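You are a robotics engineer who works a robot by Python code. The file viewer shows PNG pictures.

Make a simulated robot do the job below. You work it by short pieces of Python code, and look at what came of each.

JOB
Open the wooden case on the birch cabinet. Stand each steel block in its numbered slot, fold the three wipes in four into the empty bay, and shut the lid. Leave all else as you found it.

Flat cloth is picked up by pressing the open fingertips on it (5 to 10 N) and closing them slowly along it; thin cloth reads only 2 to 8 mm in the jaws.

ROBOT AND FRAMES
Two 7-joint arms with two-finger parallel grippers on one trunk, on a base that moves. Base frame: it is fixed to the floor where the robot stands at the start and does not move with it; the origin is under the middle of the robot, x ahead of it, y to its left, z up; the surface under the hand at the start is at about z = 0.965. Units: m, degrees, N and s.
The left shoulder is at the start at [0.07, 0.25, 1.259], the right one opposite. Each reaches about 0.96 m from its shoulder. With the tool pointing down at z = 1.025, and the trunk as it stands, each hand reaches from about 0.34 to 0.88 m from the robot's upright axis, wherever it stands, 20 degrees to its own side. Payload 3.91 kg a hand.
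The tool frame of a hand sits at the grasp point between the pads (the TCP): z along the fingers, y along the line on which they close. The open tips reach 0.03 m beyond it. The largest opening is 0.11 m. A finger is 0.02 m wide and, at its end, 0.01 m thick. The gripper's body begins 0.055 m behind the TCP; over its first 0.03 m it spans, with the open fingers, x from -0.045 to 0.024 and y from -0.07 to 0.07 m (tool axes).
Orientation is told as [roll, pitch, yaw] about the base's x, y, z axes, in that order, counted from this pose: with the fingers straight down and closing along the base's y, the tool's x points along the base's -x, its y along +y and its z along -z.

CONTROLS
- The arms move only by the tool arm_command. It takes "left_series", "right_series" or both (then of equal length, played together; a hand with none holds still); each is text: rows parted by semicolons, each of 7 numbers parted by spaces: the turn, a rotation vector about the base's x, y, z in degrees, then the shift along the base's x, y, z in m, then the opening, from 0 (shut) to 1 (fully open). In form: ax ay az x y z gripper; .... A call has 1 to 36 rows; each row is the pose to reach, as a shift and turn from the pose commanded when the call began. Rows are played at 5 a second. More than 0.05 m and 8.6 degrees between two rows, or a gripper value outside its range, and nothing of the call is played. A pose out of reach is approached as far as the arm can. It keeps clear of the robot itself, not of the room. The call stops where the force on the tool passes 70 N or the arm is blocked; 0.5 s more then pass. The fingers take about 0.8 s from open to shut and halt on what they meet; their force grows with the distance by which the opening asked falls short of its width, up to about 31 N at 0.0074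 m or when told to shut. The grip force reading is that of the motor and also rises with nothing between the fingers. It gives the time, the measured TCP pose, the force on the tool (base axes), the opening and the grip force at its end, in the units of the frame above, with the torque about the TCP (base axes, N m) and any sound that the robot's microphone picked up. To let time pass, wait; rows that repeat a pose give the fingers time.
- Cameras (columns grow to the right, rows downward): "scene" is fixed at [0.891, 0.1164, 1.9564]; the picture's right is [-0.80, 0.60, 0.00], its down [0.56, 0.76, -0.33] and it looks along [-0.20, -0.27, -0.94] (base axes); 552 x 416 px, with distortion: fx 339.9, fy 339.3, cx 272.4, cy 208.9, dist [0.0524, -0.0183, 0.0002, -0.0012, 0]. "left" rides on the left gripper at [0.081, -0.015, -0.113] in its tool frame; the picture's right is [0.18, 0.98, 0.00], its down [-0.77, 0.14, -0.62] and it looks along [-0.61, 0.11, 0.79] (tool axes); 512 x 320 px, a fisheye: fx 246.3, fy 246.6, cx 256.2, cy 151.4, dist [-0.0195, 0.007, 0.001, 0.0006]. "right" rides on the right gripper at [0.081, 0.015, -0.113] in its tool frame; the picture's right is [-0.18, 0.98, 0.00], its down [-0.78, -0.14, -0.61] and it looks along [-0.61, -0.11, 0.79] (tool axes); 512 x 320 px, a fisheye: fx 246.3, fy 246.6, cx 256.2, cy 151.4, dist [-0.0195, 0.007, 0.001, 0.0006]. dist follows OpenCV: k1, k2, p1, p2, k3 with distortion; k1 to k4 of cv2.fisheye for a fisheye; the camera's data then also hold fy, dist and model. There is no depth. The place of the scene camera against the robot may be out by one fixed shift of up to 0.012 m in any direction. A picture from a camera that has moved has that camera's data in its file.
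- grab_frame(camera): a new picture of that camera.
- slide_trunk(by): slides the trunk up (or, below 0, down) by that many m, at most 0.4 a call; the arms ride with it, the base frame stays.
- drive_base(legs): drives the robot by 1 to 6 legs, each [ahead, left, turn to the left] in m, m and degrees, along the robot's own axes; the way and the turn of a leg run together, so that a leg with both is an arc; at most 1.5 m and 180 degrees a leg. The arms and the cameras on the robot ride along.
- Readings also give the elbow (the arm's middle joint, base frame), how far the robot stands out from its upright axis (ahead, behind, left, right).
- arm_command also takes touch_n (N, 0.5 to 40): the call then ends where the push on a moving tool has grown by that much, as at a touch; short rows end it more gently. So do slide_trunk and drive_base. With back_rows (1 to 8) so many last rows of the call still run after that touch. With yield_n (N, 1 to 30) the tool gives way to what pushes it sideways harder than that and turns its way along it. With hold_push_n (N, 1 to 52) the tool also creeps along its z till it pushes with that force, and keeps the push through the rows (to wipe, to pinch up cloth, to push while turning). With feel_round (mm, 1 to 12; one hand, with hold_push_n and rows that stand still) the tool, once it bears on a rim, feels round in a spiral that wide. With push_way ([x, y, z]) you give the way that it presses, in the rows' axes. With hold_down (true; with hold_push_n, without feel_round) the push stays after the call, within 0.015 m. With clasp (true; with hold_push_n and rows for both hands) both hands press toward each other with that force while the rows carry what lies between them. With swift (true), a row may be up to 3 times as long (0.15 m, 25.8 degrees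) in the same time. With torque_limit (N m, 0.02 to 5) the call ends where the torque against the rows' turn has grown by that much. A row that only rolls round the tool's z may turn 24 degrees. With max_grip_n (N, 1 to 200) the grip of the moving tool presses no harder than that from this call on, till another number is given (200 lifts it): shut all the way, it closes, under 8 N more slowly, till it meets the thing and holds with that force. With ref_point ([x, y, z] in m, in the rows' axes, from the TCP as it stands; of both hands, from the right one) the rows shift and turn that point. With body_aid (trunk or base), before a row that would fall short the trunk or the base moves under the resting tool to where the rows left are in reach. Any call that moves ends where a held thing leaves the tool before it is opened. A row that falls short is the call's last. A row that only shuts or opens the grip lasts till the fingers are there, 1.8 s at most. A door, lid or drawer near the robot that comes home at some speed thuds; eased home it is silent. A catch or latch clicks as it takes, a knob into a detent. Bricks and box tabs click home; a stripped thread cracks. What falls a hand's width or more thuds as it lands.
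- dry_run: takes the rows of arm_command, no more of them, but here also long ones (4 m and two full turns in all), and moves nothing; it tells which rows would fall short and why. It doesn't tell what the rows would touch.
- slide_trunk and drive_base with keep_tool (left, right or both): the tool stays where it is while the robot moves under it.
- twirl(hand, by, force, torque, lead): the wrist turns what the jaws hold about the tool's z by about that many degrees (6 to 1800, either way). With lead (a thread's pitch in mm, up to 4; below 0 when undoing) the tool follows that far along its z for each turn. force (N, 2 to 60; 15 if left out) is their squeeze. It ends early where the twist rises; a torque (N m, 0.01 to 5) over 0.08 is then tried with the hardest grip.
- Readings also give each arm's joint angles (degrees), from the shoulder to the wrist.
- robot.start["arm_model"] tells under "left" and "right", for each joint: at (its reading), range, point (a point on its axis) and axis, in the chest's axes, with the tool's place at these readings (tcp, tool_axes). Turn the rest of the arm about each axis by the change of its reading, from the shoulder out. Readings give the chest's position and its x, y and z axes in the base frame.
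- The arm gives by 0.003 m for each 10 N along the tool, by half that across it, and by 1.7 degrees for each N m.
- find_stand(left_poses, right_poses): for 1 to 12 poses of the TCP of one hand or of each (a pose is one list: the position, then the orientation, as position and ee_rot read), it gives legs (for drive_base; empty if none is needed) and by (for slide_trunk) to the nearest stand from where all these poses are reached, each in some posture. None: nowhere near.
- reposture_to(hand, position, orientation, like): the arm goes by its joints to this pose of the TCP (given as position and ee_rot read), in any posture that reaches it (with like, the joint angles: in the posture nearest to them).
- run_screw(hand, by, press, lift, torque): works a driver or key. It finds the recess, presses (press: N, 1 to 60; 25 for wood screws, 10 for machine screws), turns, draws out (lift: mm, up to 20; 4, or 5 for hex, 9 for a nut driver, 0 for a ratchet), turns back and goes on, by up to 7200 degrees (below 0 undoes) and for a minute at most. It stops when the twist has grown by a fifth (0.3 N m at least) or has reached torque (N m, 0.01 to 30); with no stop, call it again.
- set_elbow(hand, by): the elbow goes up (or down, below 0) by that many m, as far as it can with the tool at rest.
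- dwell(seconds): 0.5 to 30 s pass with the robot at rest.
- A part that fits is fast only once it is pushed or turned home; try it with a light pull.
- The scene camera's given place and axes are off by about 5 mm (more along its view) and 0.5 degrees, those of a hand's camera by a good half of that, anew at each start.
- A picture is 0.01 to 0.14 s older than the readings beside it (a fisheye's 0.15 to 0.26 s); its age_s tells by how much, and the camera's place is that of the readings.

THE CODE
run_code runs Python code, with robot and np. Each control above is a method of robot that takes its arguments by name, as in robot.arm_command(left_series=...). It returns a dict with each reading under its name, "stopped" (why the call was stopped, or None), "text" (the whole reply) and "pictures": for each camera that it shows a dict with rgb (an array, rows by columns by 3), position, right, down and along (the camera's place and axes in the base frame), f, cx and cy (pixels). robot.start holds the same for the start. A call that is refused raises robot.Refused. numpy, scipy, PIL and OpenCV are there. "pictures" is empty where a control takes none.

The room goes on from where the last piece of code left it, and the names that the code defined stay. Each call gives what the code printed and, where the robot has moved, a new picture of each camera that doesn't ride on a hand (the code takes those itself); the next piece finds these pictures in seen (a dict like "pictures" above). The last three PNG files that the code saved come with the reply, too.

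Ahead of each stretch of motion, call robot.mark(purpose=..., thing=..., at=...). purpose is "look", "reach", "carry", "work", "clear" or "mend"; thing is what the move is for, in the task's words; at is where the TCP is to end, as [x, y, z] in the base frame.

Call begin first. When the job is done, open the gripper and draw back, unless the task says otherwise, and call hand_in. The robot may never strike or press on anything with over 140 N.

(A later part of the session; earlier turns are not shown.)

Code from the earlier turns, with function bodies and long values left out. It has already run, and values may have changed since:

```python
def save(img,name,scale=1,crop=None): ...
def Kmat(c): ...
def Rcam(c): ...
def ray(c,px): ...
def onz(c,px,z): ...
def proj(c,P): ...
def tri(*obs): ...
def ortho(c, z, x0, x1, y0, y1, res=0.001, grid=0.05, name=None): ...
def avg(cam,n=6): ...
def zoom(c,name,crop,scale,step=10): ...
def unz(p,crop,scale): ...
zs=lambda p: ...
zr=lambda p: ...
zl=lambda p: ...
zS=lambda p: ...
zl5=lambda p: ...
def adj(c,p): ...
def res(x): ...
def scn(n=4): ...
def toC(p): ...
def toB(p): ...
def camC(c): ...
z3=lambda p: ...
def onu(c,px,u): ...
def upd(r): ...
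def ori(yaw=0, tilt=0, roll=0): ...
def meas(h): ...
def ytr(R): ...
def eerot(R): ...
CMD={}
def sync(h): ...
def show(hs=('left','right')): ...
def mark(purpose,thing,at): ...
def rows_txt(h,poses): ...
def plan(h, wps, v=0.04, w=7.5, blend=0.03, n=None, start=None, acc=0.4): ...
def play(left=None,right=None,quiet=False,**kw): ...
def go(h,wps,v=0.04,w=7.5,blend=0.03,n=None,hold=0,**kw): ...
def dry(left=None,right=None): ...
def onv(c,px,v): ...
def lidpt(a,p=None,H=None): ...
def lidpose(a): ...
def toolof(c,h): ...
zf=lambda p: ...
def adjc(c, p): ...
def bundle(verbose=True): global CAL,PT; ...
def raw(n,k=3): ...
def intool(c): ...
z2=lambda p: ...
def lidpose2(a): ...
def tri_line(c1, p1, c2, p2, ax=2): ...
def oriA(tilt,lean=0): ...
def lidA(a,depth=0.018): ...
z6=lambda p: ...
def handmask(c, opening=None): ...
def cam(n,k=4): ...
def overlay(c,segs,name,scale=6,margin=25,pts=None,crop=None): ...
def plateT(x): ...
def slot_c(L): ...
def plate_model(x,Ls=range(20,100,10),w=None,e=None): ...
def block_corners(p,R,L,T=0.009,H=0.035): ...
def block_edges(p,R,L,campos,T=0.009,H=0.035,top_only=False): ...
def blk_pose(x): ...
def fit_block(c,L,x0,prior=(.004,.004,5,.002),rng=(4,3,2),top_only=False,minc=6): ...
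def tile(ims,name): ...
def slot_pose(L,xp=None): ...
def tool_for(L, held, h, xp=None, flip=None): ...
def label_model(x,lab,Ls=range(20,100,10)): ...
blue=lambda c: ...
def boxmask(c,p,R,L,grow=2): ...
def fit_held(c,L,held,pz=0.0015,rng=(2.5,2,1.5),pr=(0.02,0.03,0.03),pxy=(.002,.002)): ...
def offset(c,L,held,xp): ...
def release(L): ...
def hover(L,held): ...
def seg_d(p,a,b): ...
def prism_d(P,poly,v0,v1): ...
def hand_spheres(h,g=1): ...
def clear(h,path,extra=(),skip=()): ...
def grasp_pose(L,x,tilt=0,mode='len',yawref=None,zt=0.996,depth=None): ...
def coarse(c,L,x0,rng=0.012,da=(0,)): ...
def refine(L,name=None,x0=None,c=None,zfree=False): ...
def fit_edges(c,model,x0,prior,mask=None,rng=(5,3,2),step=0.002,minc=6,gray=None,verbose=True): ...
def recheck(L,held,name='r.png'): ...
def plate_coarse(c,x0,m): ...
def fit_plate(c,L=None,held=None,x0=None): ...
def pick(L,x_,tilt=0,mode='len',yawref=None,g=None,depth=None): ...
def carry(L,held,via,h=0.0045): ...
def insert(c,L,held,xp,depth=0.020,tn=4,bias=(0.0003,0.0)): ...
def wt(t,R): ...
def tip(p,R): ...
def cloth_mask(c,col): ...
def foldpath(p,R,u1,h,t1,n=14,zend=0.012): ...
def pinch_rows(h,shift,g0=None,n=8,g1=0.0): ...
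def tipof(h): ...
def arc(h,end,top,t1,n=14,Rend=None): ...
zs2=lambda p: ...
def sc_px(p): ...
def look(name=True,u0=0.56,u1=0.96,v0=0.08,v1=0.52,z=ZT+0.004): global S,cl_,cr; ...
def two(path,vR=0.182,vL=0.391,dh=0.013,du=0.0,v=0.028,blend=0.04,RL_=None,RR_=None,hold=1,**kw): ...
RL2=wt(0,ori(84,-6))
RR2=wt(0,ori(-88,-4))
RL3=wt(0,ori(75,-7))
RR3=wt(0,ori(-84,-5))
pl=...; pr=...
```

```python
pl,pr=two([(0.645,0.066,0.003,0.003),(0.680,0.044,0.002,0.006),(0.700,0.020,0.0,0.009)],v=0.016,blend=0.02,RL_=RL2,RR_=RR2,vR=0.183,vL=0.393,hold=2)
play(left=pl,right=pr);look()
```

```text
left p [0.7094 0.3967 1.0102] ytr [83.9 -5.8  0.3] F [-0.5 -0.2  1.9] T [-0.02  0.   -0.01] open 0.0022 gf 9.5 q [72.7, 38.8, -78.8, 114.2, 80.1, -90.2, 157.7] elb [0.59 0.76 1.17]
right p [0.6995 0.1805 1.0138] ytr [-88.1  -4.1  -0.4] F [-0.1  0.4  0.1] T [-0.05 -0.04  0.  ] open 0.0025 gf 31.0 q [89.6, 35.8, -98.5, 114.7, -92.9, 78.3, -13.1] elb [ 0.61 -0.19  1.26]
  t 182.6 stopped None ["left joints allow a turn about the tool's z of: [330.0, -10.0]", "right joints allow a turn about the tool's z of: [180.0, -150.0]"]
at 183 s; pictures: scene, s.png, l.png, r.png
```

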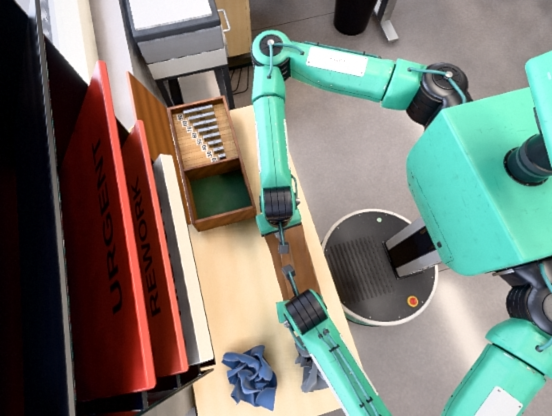

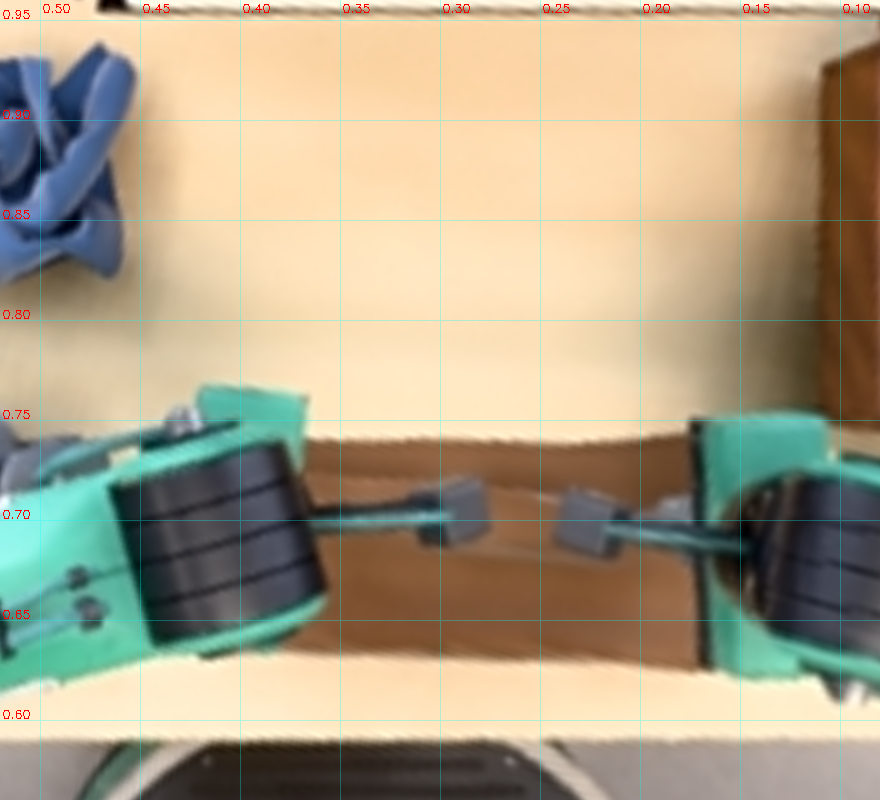

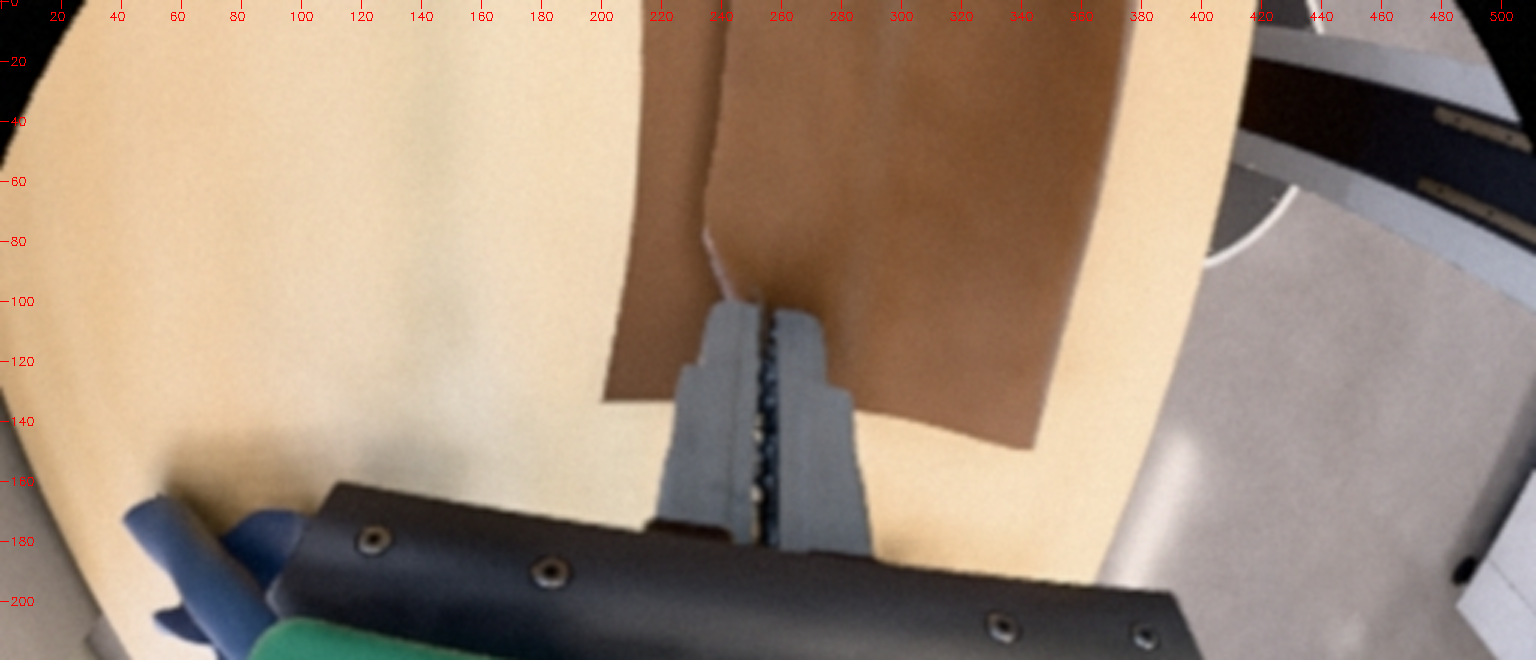

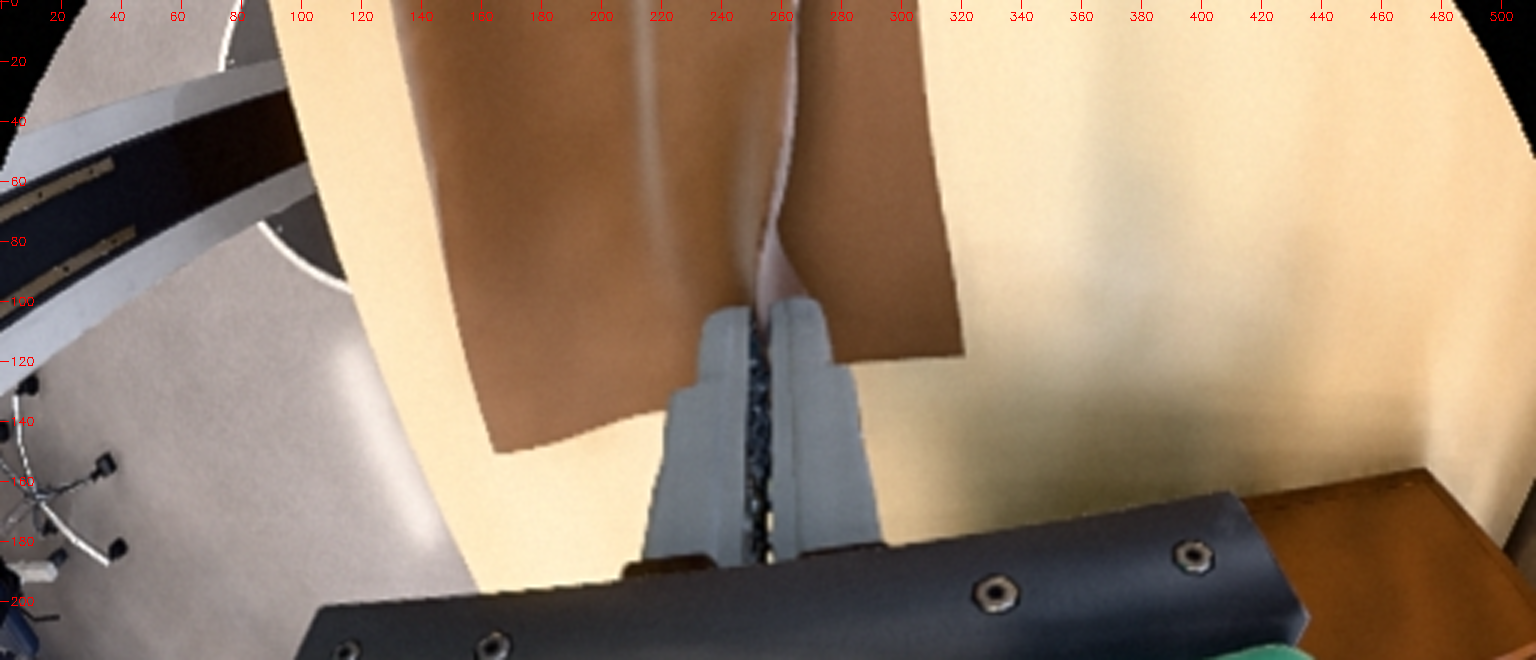

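```python
mark('clear','brown wipe',CMD['right'][0]+[0.02,0,0.06])
def relrows(h,dg,sh,n=4):
    p,R=CMD[h];return [(p+np.array(sh)*s,R,dg*s) for s in np.linspace(0,1,n+1)[1:]]
pl=relrows('left',0.55,[0.018,0,0.004]);pr=relrows('right',0.6,[0.022,0,0.003])
pl+=plan('left',[(pl[-1][0]+[0.004,0.005,0.05],None,None),((0.70,0.50,1.11),ori(40,0),None)],start=pl[-1],v=0.03)
pr+=plan('right',[(pr[-1][0]+[0.004,0,0.05],None,None),((0.70,0.23,1.10),ori(-45,0),0.75)],start=pr[-1],v=0.03)
clear('right',pr);clear('left',pl)
play(left=pl+[pl[-1]],right=pr+[pr[-1]]);look()
```

```text
right 13 rows; clearance {'case': (0.032, 0, (-0.043, 0.07, -0.057))}
left 13 rows; clearance {}
left p [0.6994 0.5001 1.1062] ytr [40.3  0.2  0.1] F [-0.1  0.3  0.1] T [-0.04 -0.01 -0.02] open 0.0605 gf 0.0 q [82.2, 51.2, -74.6, 119.6, 89.9, -100.5, 108.2] elb [0.54 0.83 1.23]
right p [0.6996 0.2301 1.0968] ytr [-45.3  -0.   -0.5] F [ 0.1 -0.3  0.1] T [ 0.04  0.01 -0.01] open 0.0815 gf 0.1 q [96.5, 26.9, -93.2, 111.0, -84.6, 88.0, -51.1] elb [ 0.63 -0.13  1.3 ]
  t 186.3 stopped None ["left joints allow a turn about the tool's z of: [280.0, -60.0]", "right joints allow a turn about the tool's z of: [220.0, -120.0]"]
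at 186 s; pictures: scene, s.png, l.png, r.png
```

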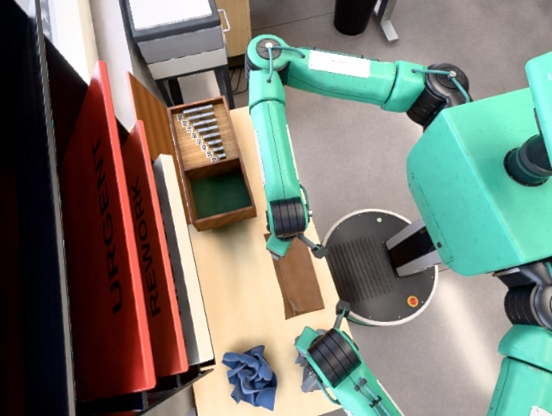

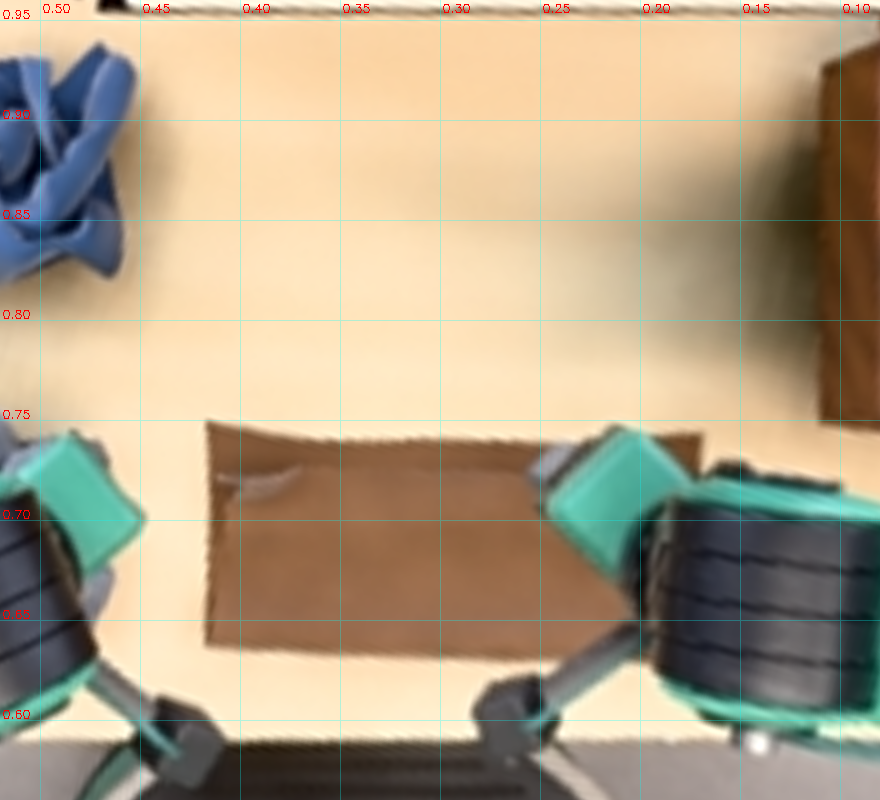

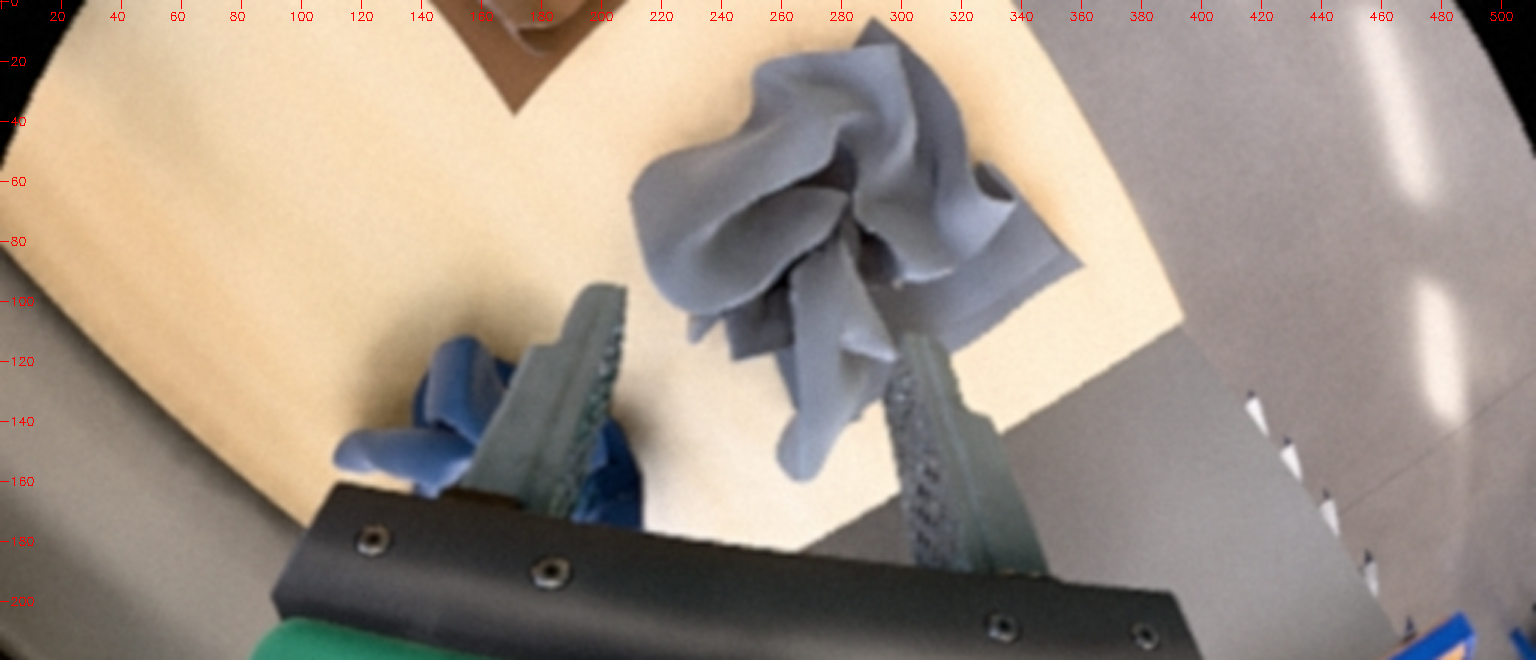

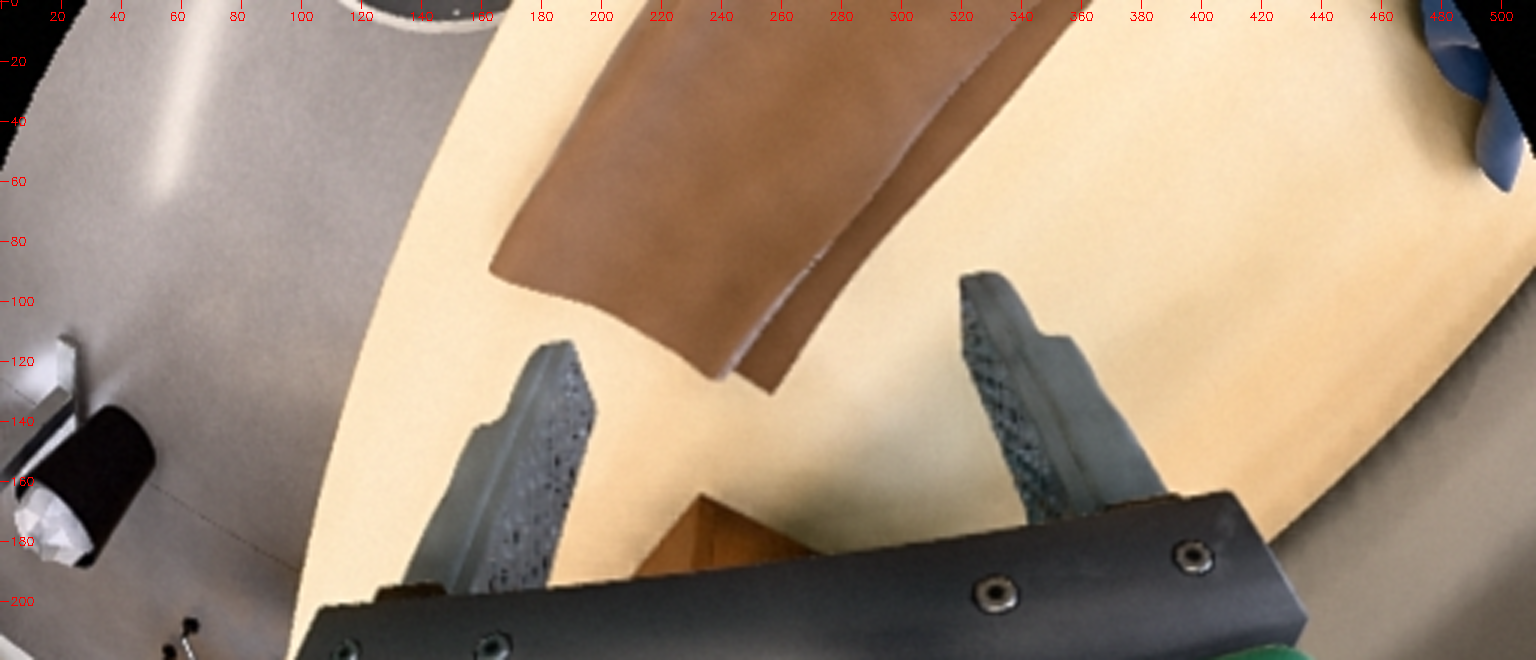

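```python
def enh(im,lo=None,hi=None):
    im=im.astype(float);lo=np.percentile(im,1) if lo is None else lo;hi=np.percentile(im,70) if hi is None else hi
    return np.clip((im-lo)/(hi-lo)*255,0,255).astype(np.uint8)
cr=cam('right',10);cl_=cam('left',10);S=cam('scene',12)
tile([enh(zoom(cr,None,(150,40,310,140),9),40,220)],'r.png')
tile([enh(zoom(cl_,None,(135,0,215,45),10),40,220),enh(zoom(S,None,(275,280,325,325),12),40,220)],'l.png')
```

```text
at 186 s; pictures: r.png, l.png
```

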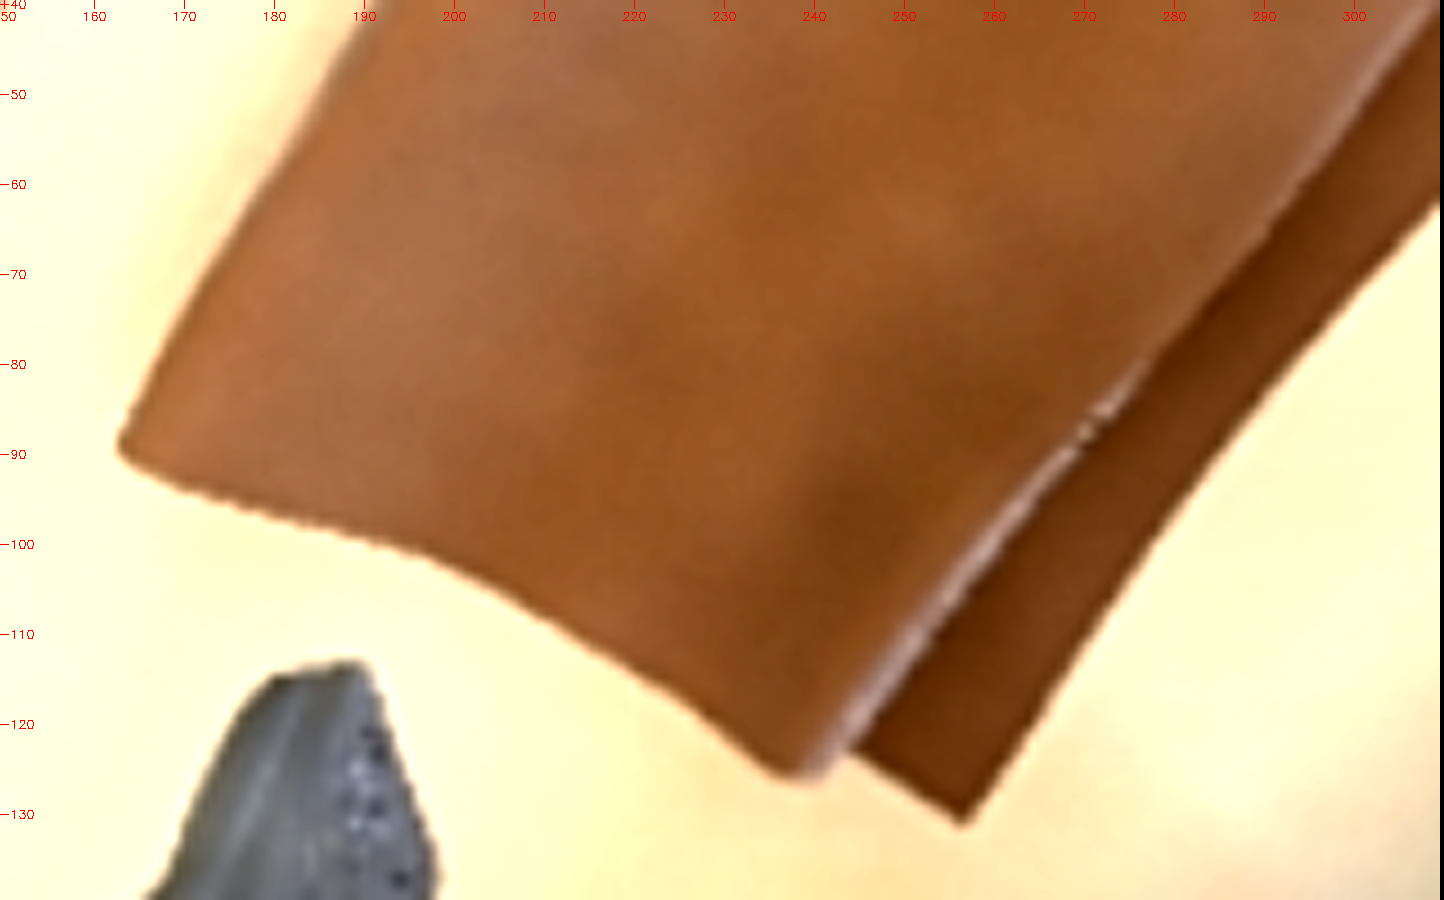

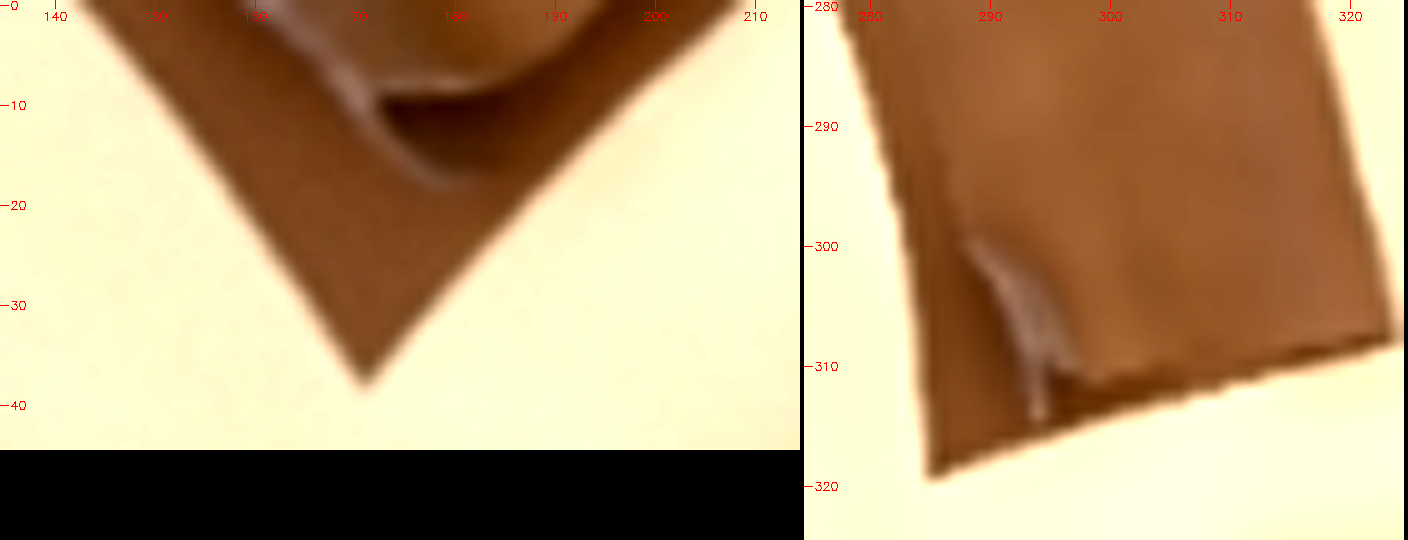

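```python
R0_=ori(0)
mark('reach','middle of the brown wipe',(0.686,0.287,1.0))
go('right',[(tip([0.690,0.287,1.015],R0_),R0_,0.72)],v=0.035,hold=1)
cr=cam('right');zoom(cr,'r.png',(0,0,512,220),3,20);ortho(cr,0.972,0.60,0.80,0.14,0.44,res=0.00025,grid=0.01,name='o.png');
```

```text
right p [0.6896 0.2869 1.0416] ytr [-0.2 -0.1 -0.2] F [-0.2 -0.1  0. ] T [ 0.02 -0.02  0.  ] open 0.0784 gf 0.0 q [91.6, 18.7, -96.0, 107.7, -90.3, 84.5, -91.1] elb [ 0.66 -0.08  1.27]
  t 188.6 stopped None ["right joints allow a turn about the tool's z of: [260.0, -80.0]"]
at 189 s; pictures: scene, r.png, o.png
```

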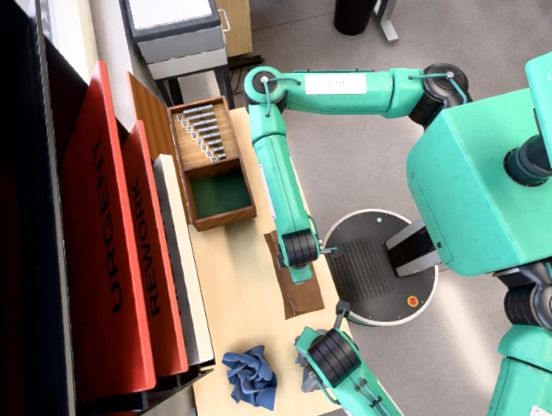

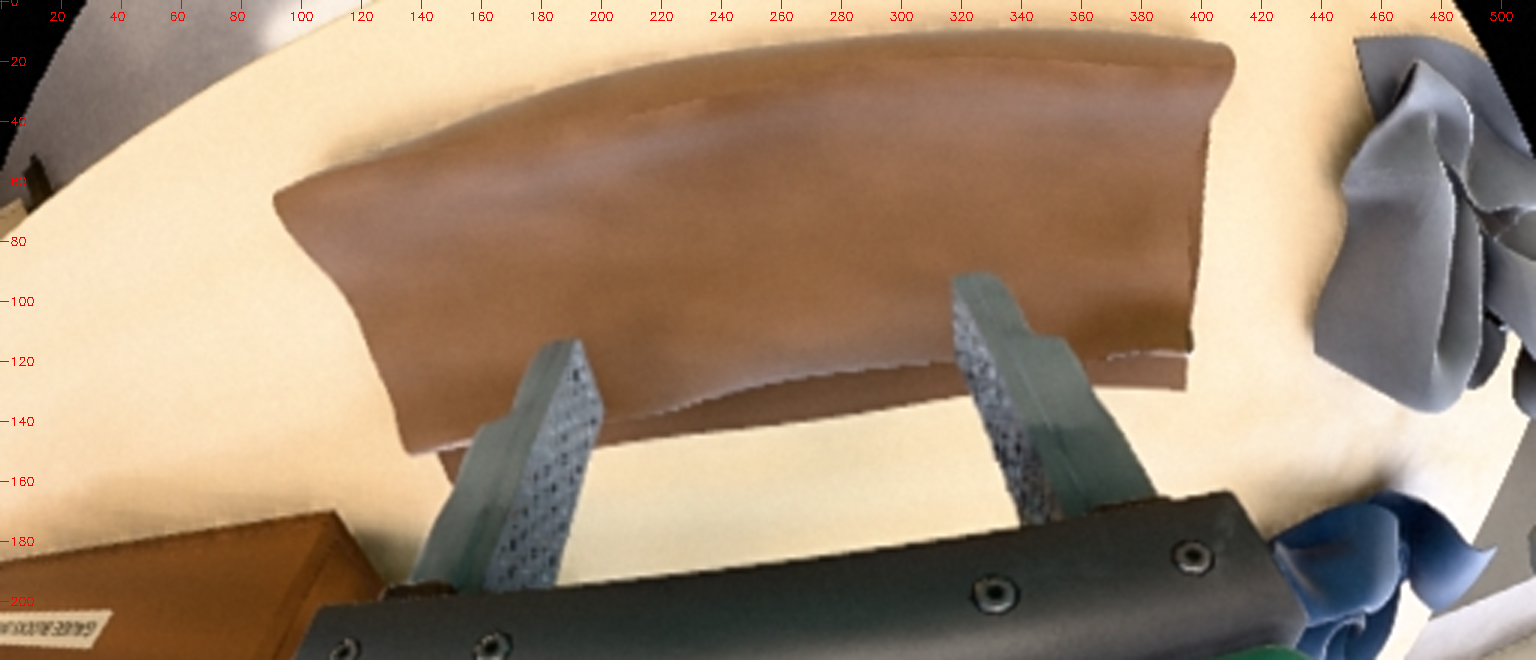

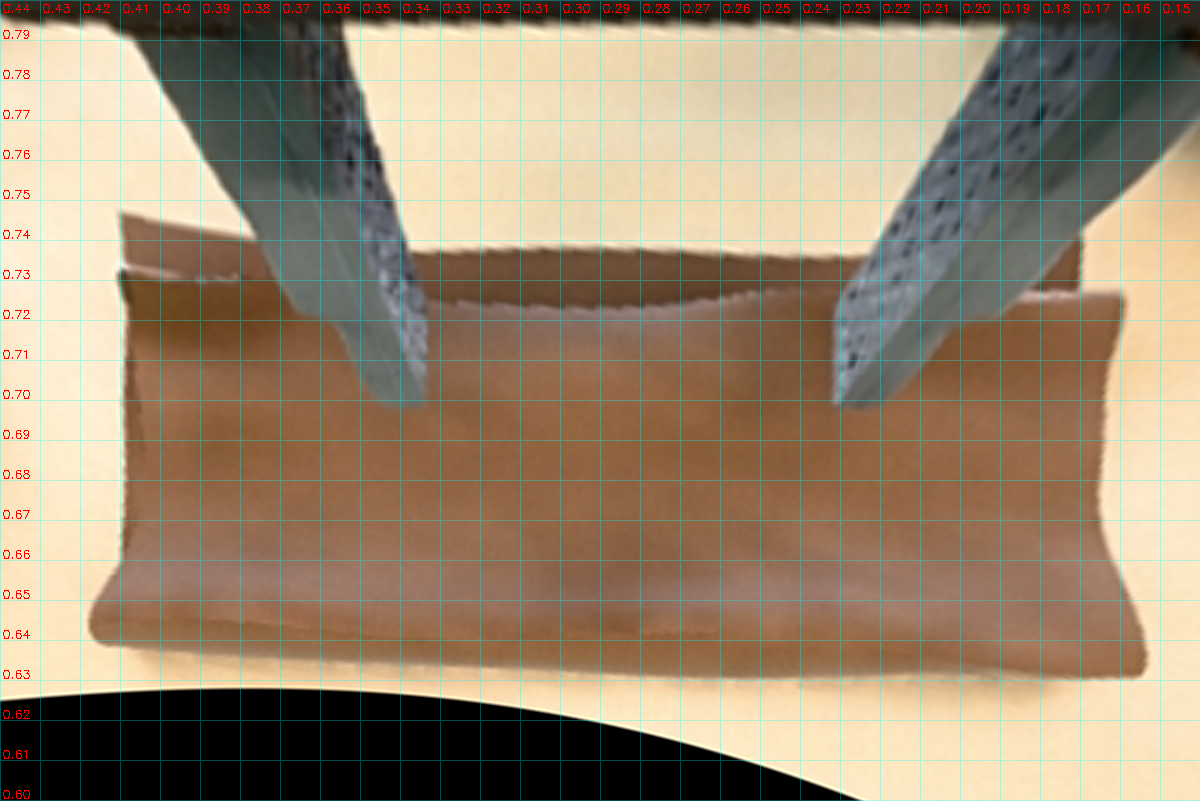

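```python
pc=np.array([0.682,0.2875,0.975])
pr=plan('right',[(tip(pc+[0,0,0.012],R0_),R0_,0.72),(tip(pc+[0,0,0.002],R0_),R0_,0.72)],v=0.015,blend=0.005)
play(right=pr,quiet=True)
play(right=[pr[-1]]*4,hold_push_n=8)
mark('work','brown wipe',tip(pc,R0_))
play(right=pinch_rows('right',[0,0,0],n=12)+[(CMD['right'][0],CMD['right'][1],0)],hold_push_n=8)
cr=cam('right');zoom(cr,'r.png',(0,0,512,220),3,20);
```

```text
right p [0.681  0.2881 0.9989] ytr [-0.2  0.1 -0.1] F [0.5 0.5 8.9] T [ 0.01 -0.04  0.01] open 0.0784 gf 0.0 q [88.1, 18.4, -98.8, 108.1, -95.0, 81.7, -89.7] elb [ 0.66 -0.08  1.25]
  t 190.7 stopped None ["right joints allow a turn about the tool's z of: [260.0, -80.0]"]
right p [0.682  0.2886 0.9991] ytr [-0.3 -0.  -0.1] F [0.3 0.8 7.6] T [ 0.09 -0.03  0.  ] open 0.0068 gf 10.6 q [88.1, 18.3, -98.6, 107.9, -94.8, 81.9, -89.8] elb [ 0.66 -0.08  1.24]
  t 200.7 stopped None ["right joints allow a turn about the tool's z of: [260.0, -80.0]"]
at 201 s; pictures: scene, r.png
```

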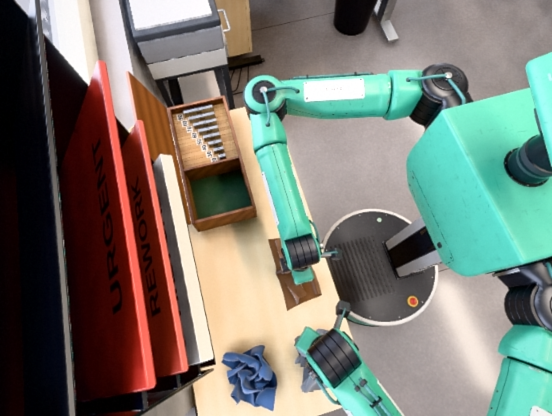

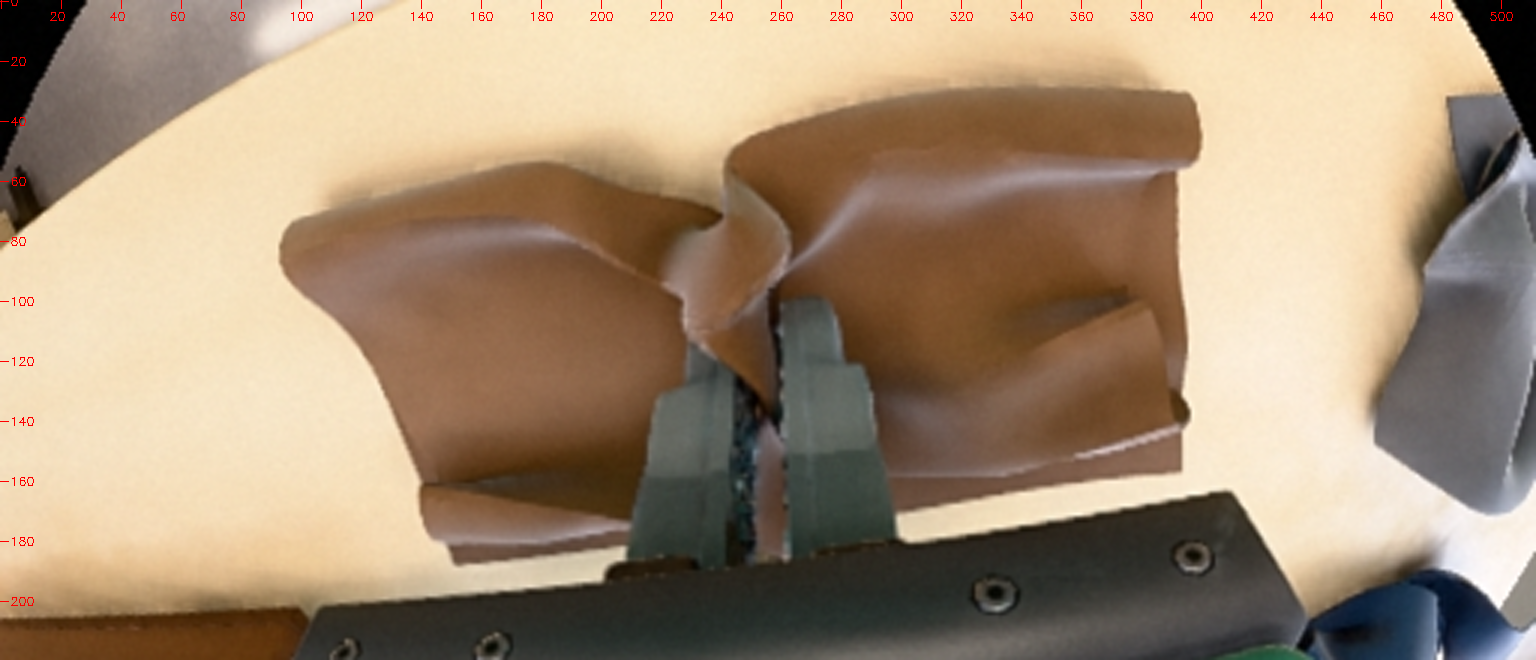

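```python
mark('carry','brown wipe',(0.835,0.0,1.02))
go('right',[(tip([0.69,0.28,1.06],R0_),R0_,0.0),(tip([0.74,0.235,1.11],R0_),R0_,0.0)],v=0.025,hold=2)
look(v0=0.0,v1=0.44)
```

```text
right p [0.7389 0.2331 1.1358] ytr [ 0.2  0.1 -0.4] F [ 0.5 -0.4 -0.3] T [ 0.04  0.07 -0.01] open 0.0047 gf 2.8 q [97.9, 25.3, -89.6, 103.5, -82.6, 92.3, -102.1] elb [ 0.64 -0.12  1.31]
  t 203.7 stopped None ["right joints allow a turn about the tool's z of: [280.0, -70.0]"]
at 204 s; pictures: scene, s.png, l.png, r.png
```

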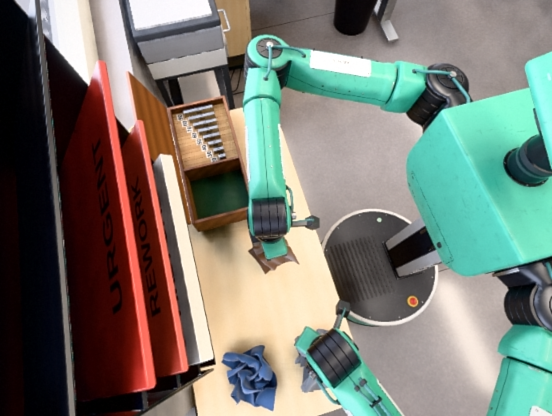

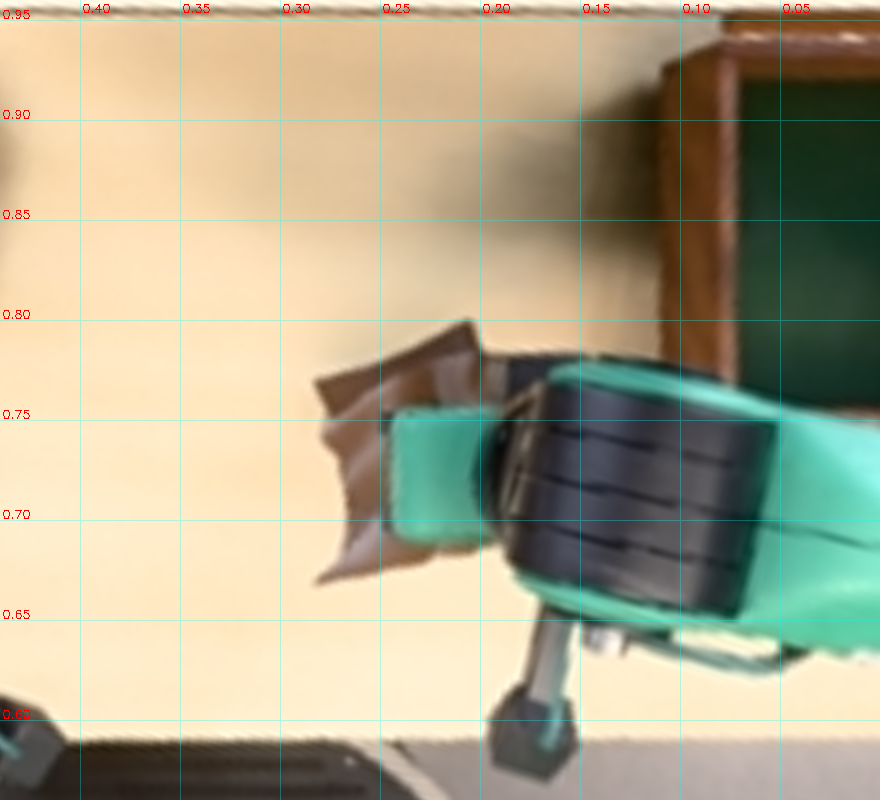

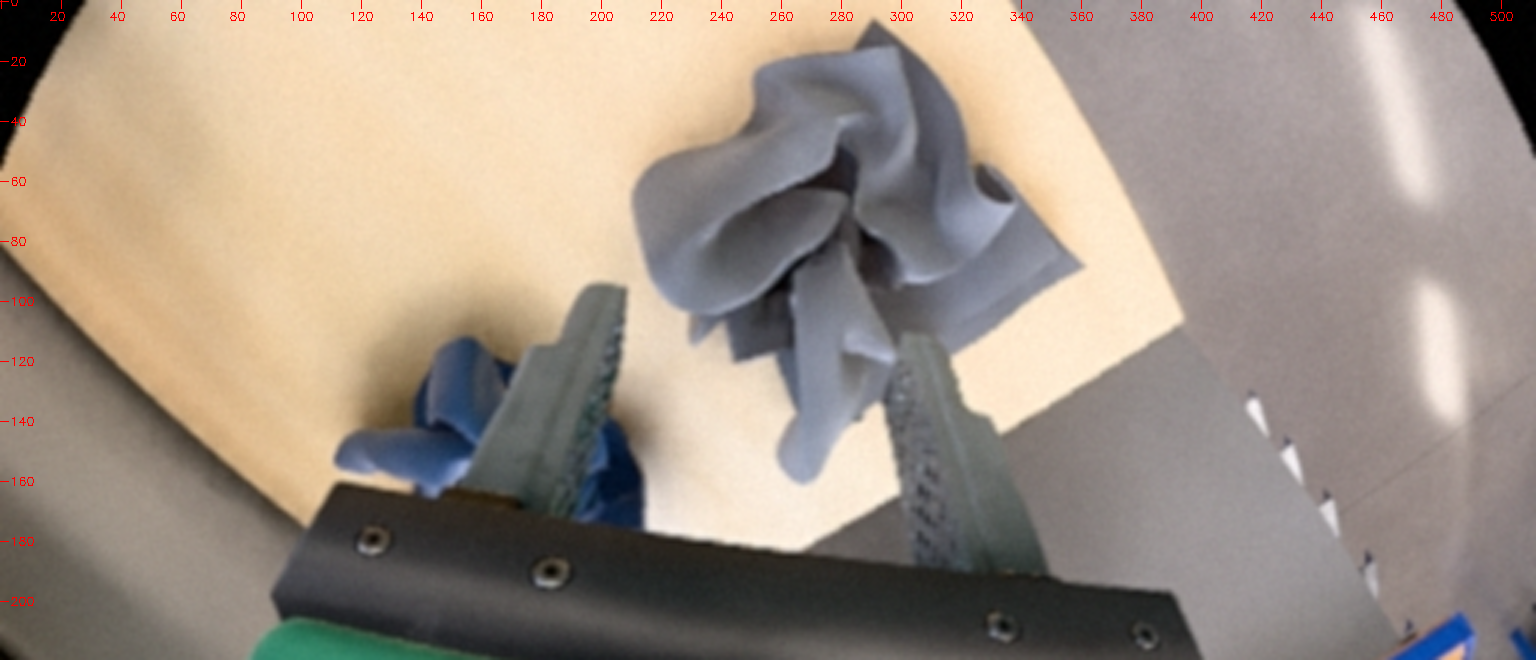

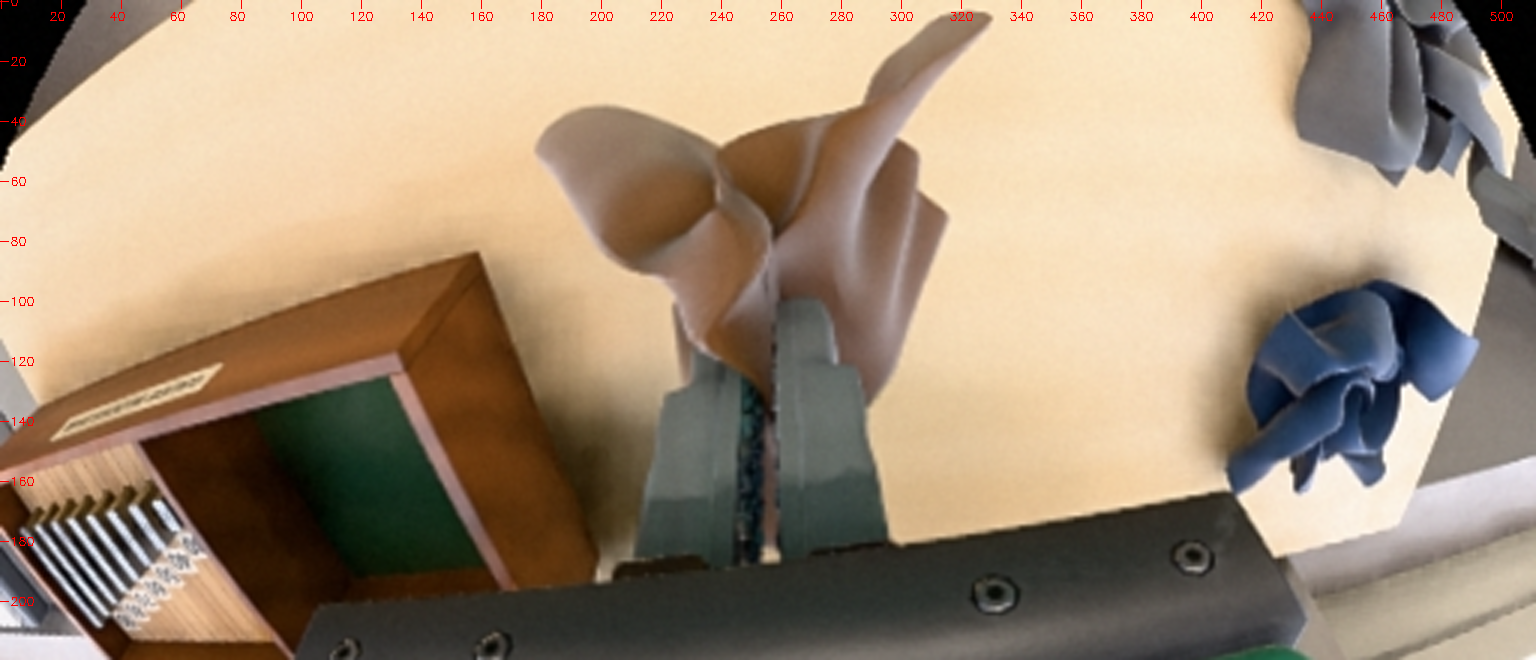

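```python
def bay_path(zend=0.994,u=0.834,vend=-0.002):
    Rt=ori(0,12);Rm=ori(0,6)
    return [(tip([0.80,0.185,1.088],Rt),Rt,None),(tip([u-0.004,0.125,1.074],Rt),Rt,None),(tip([u,0.068,1.066],Rt),Rt,None),(tip([u,0.022,zend+0.018],Rm),Rm,None,0.016),(tip([u,vend,zend],R0_),R0_,None,0.012)]
pr=plan('right',bay_path(),v=0.022,blend=0.02)
clear('right',pr);dry(right=pr)
play(right=pr+[pr[-1]]*2);look(v0=-0.15,v1=0.25)
```

```text
right 18 rows; clearance {'rack': (0.04, 8, (0, 0, -0.19)), 'lid': (0.036, 17, (-0.045, 0, -0.11)), 'case': (0.028, 17, (-0.043, -0.07, -0.057))}
every row is in reach
right p [ 0.8335 -0.0041  1.0202] ytr [-0.1 -0.1 -0.5] F [0.3 0.3 1. ] T [ 0.02  0.04 -0.01] open 0.0034 gf 30.7 q [90.1, 47.1, -97.1, 92.8, -90.7, 83.3, -134.4] elb [ 0.56 -0.25  1.26]
  t 208.5 stopped None ["right joints allow a turn about the tool's z of: [300.0, -30.0]"]
at 209 s; pictures: scene, s.png, l.png, r.png
```

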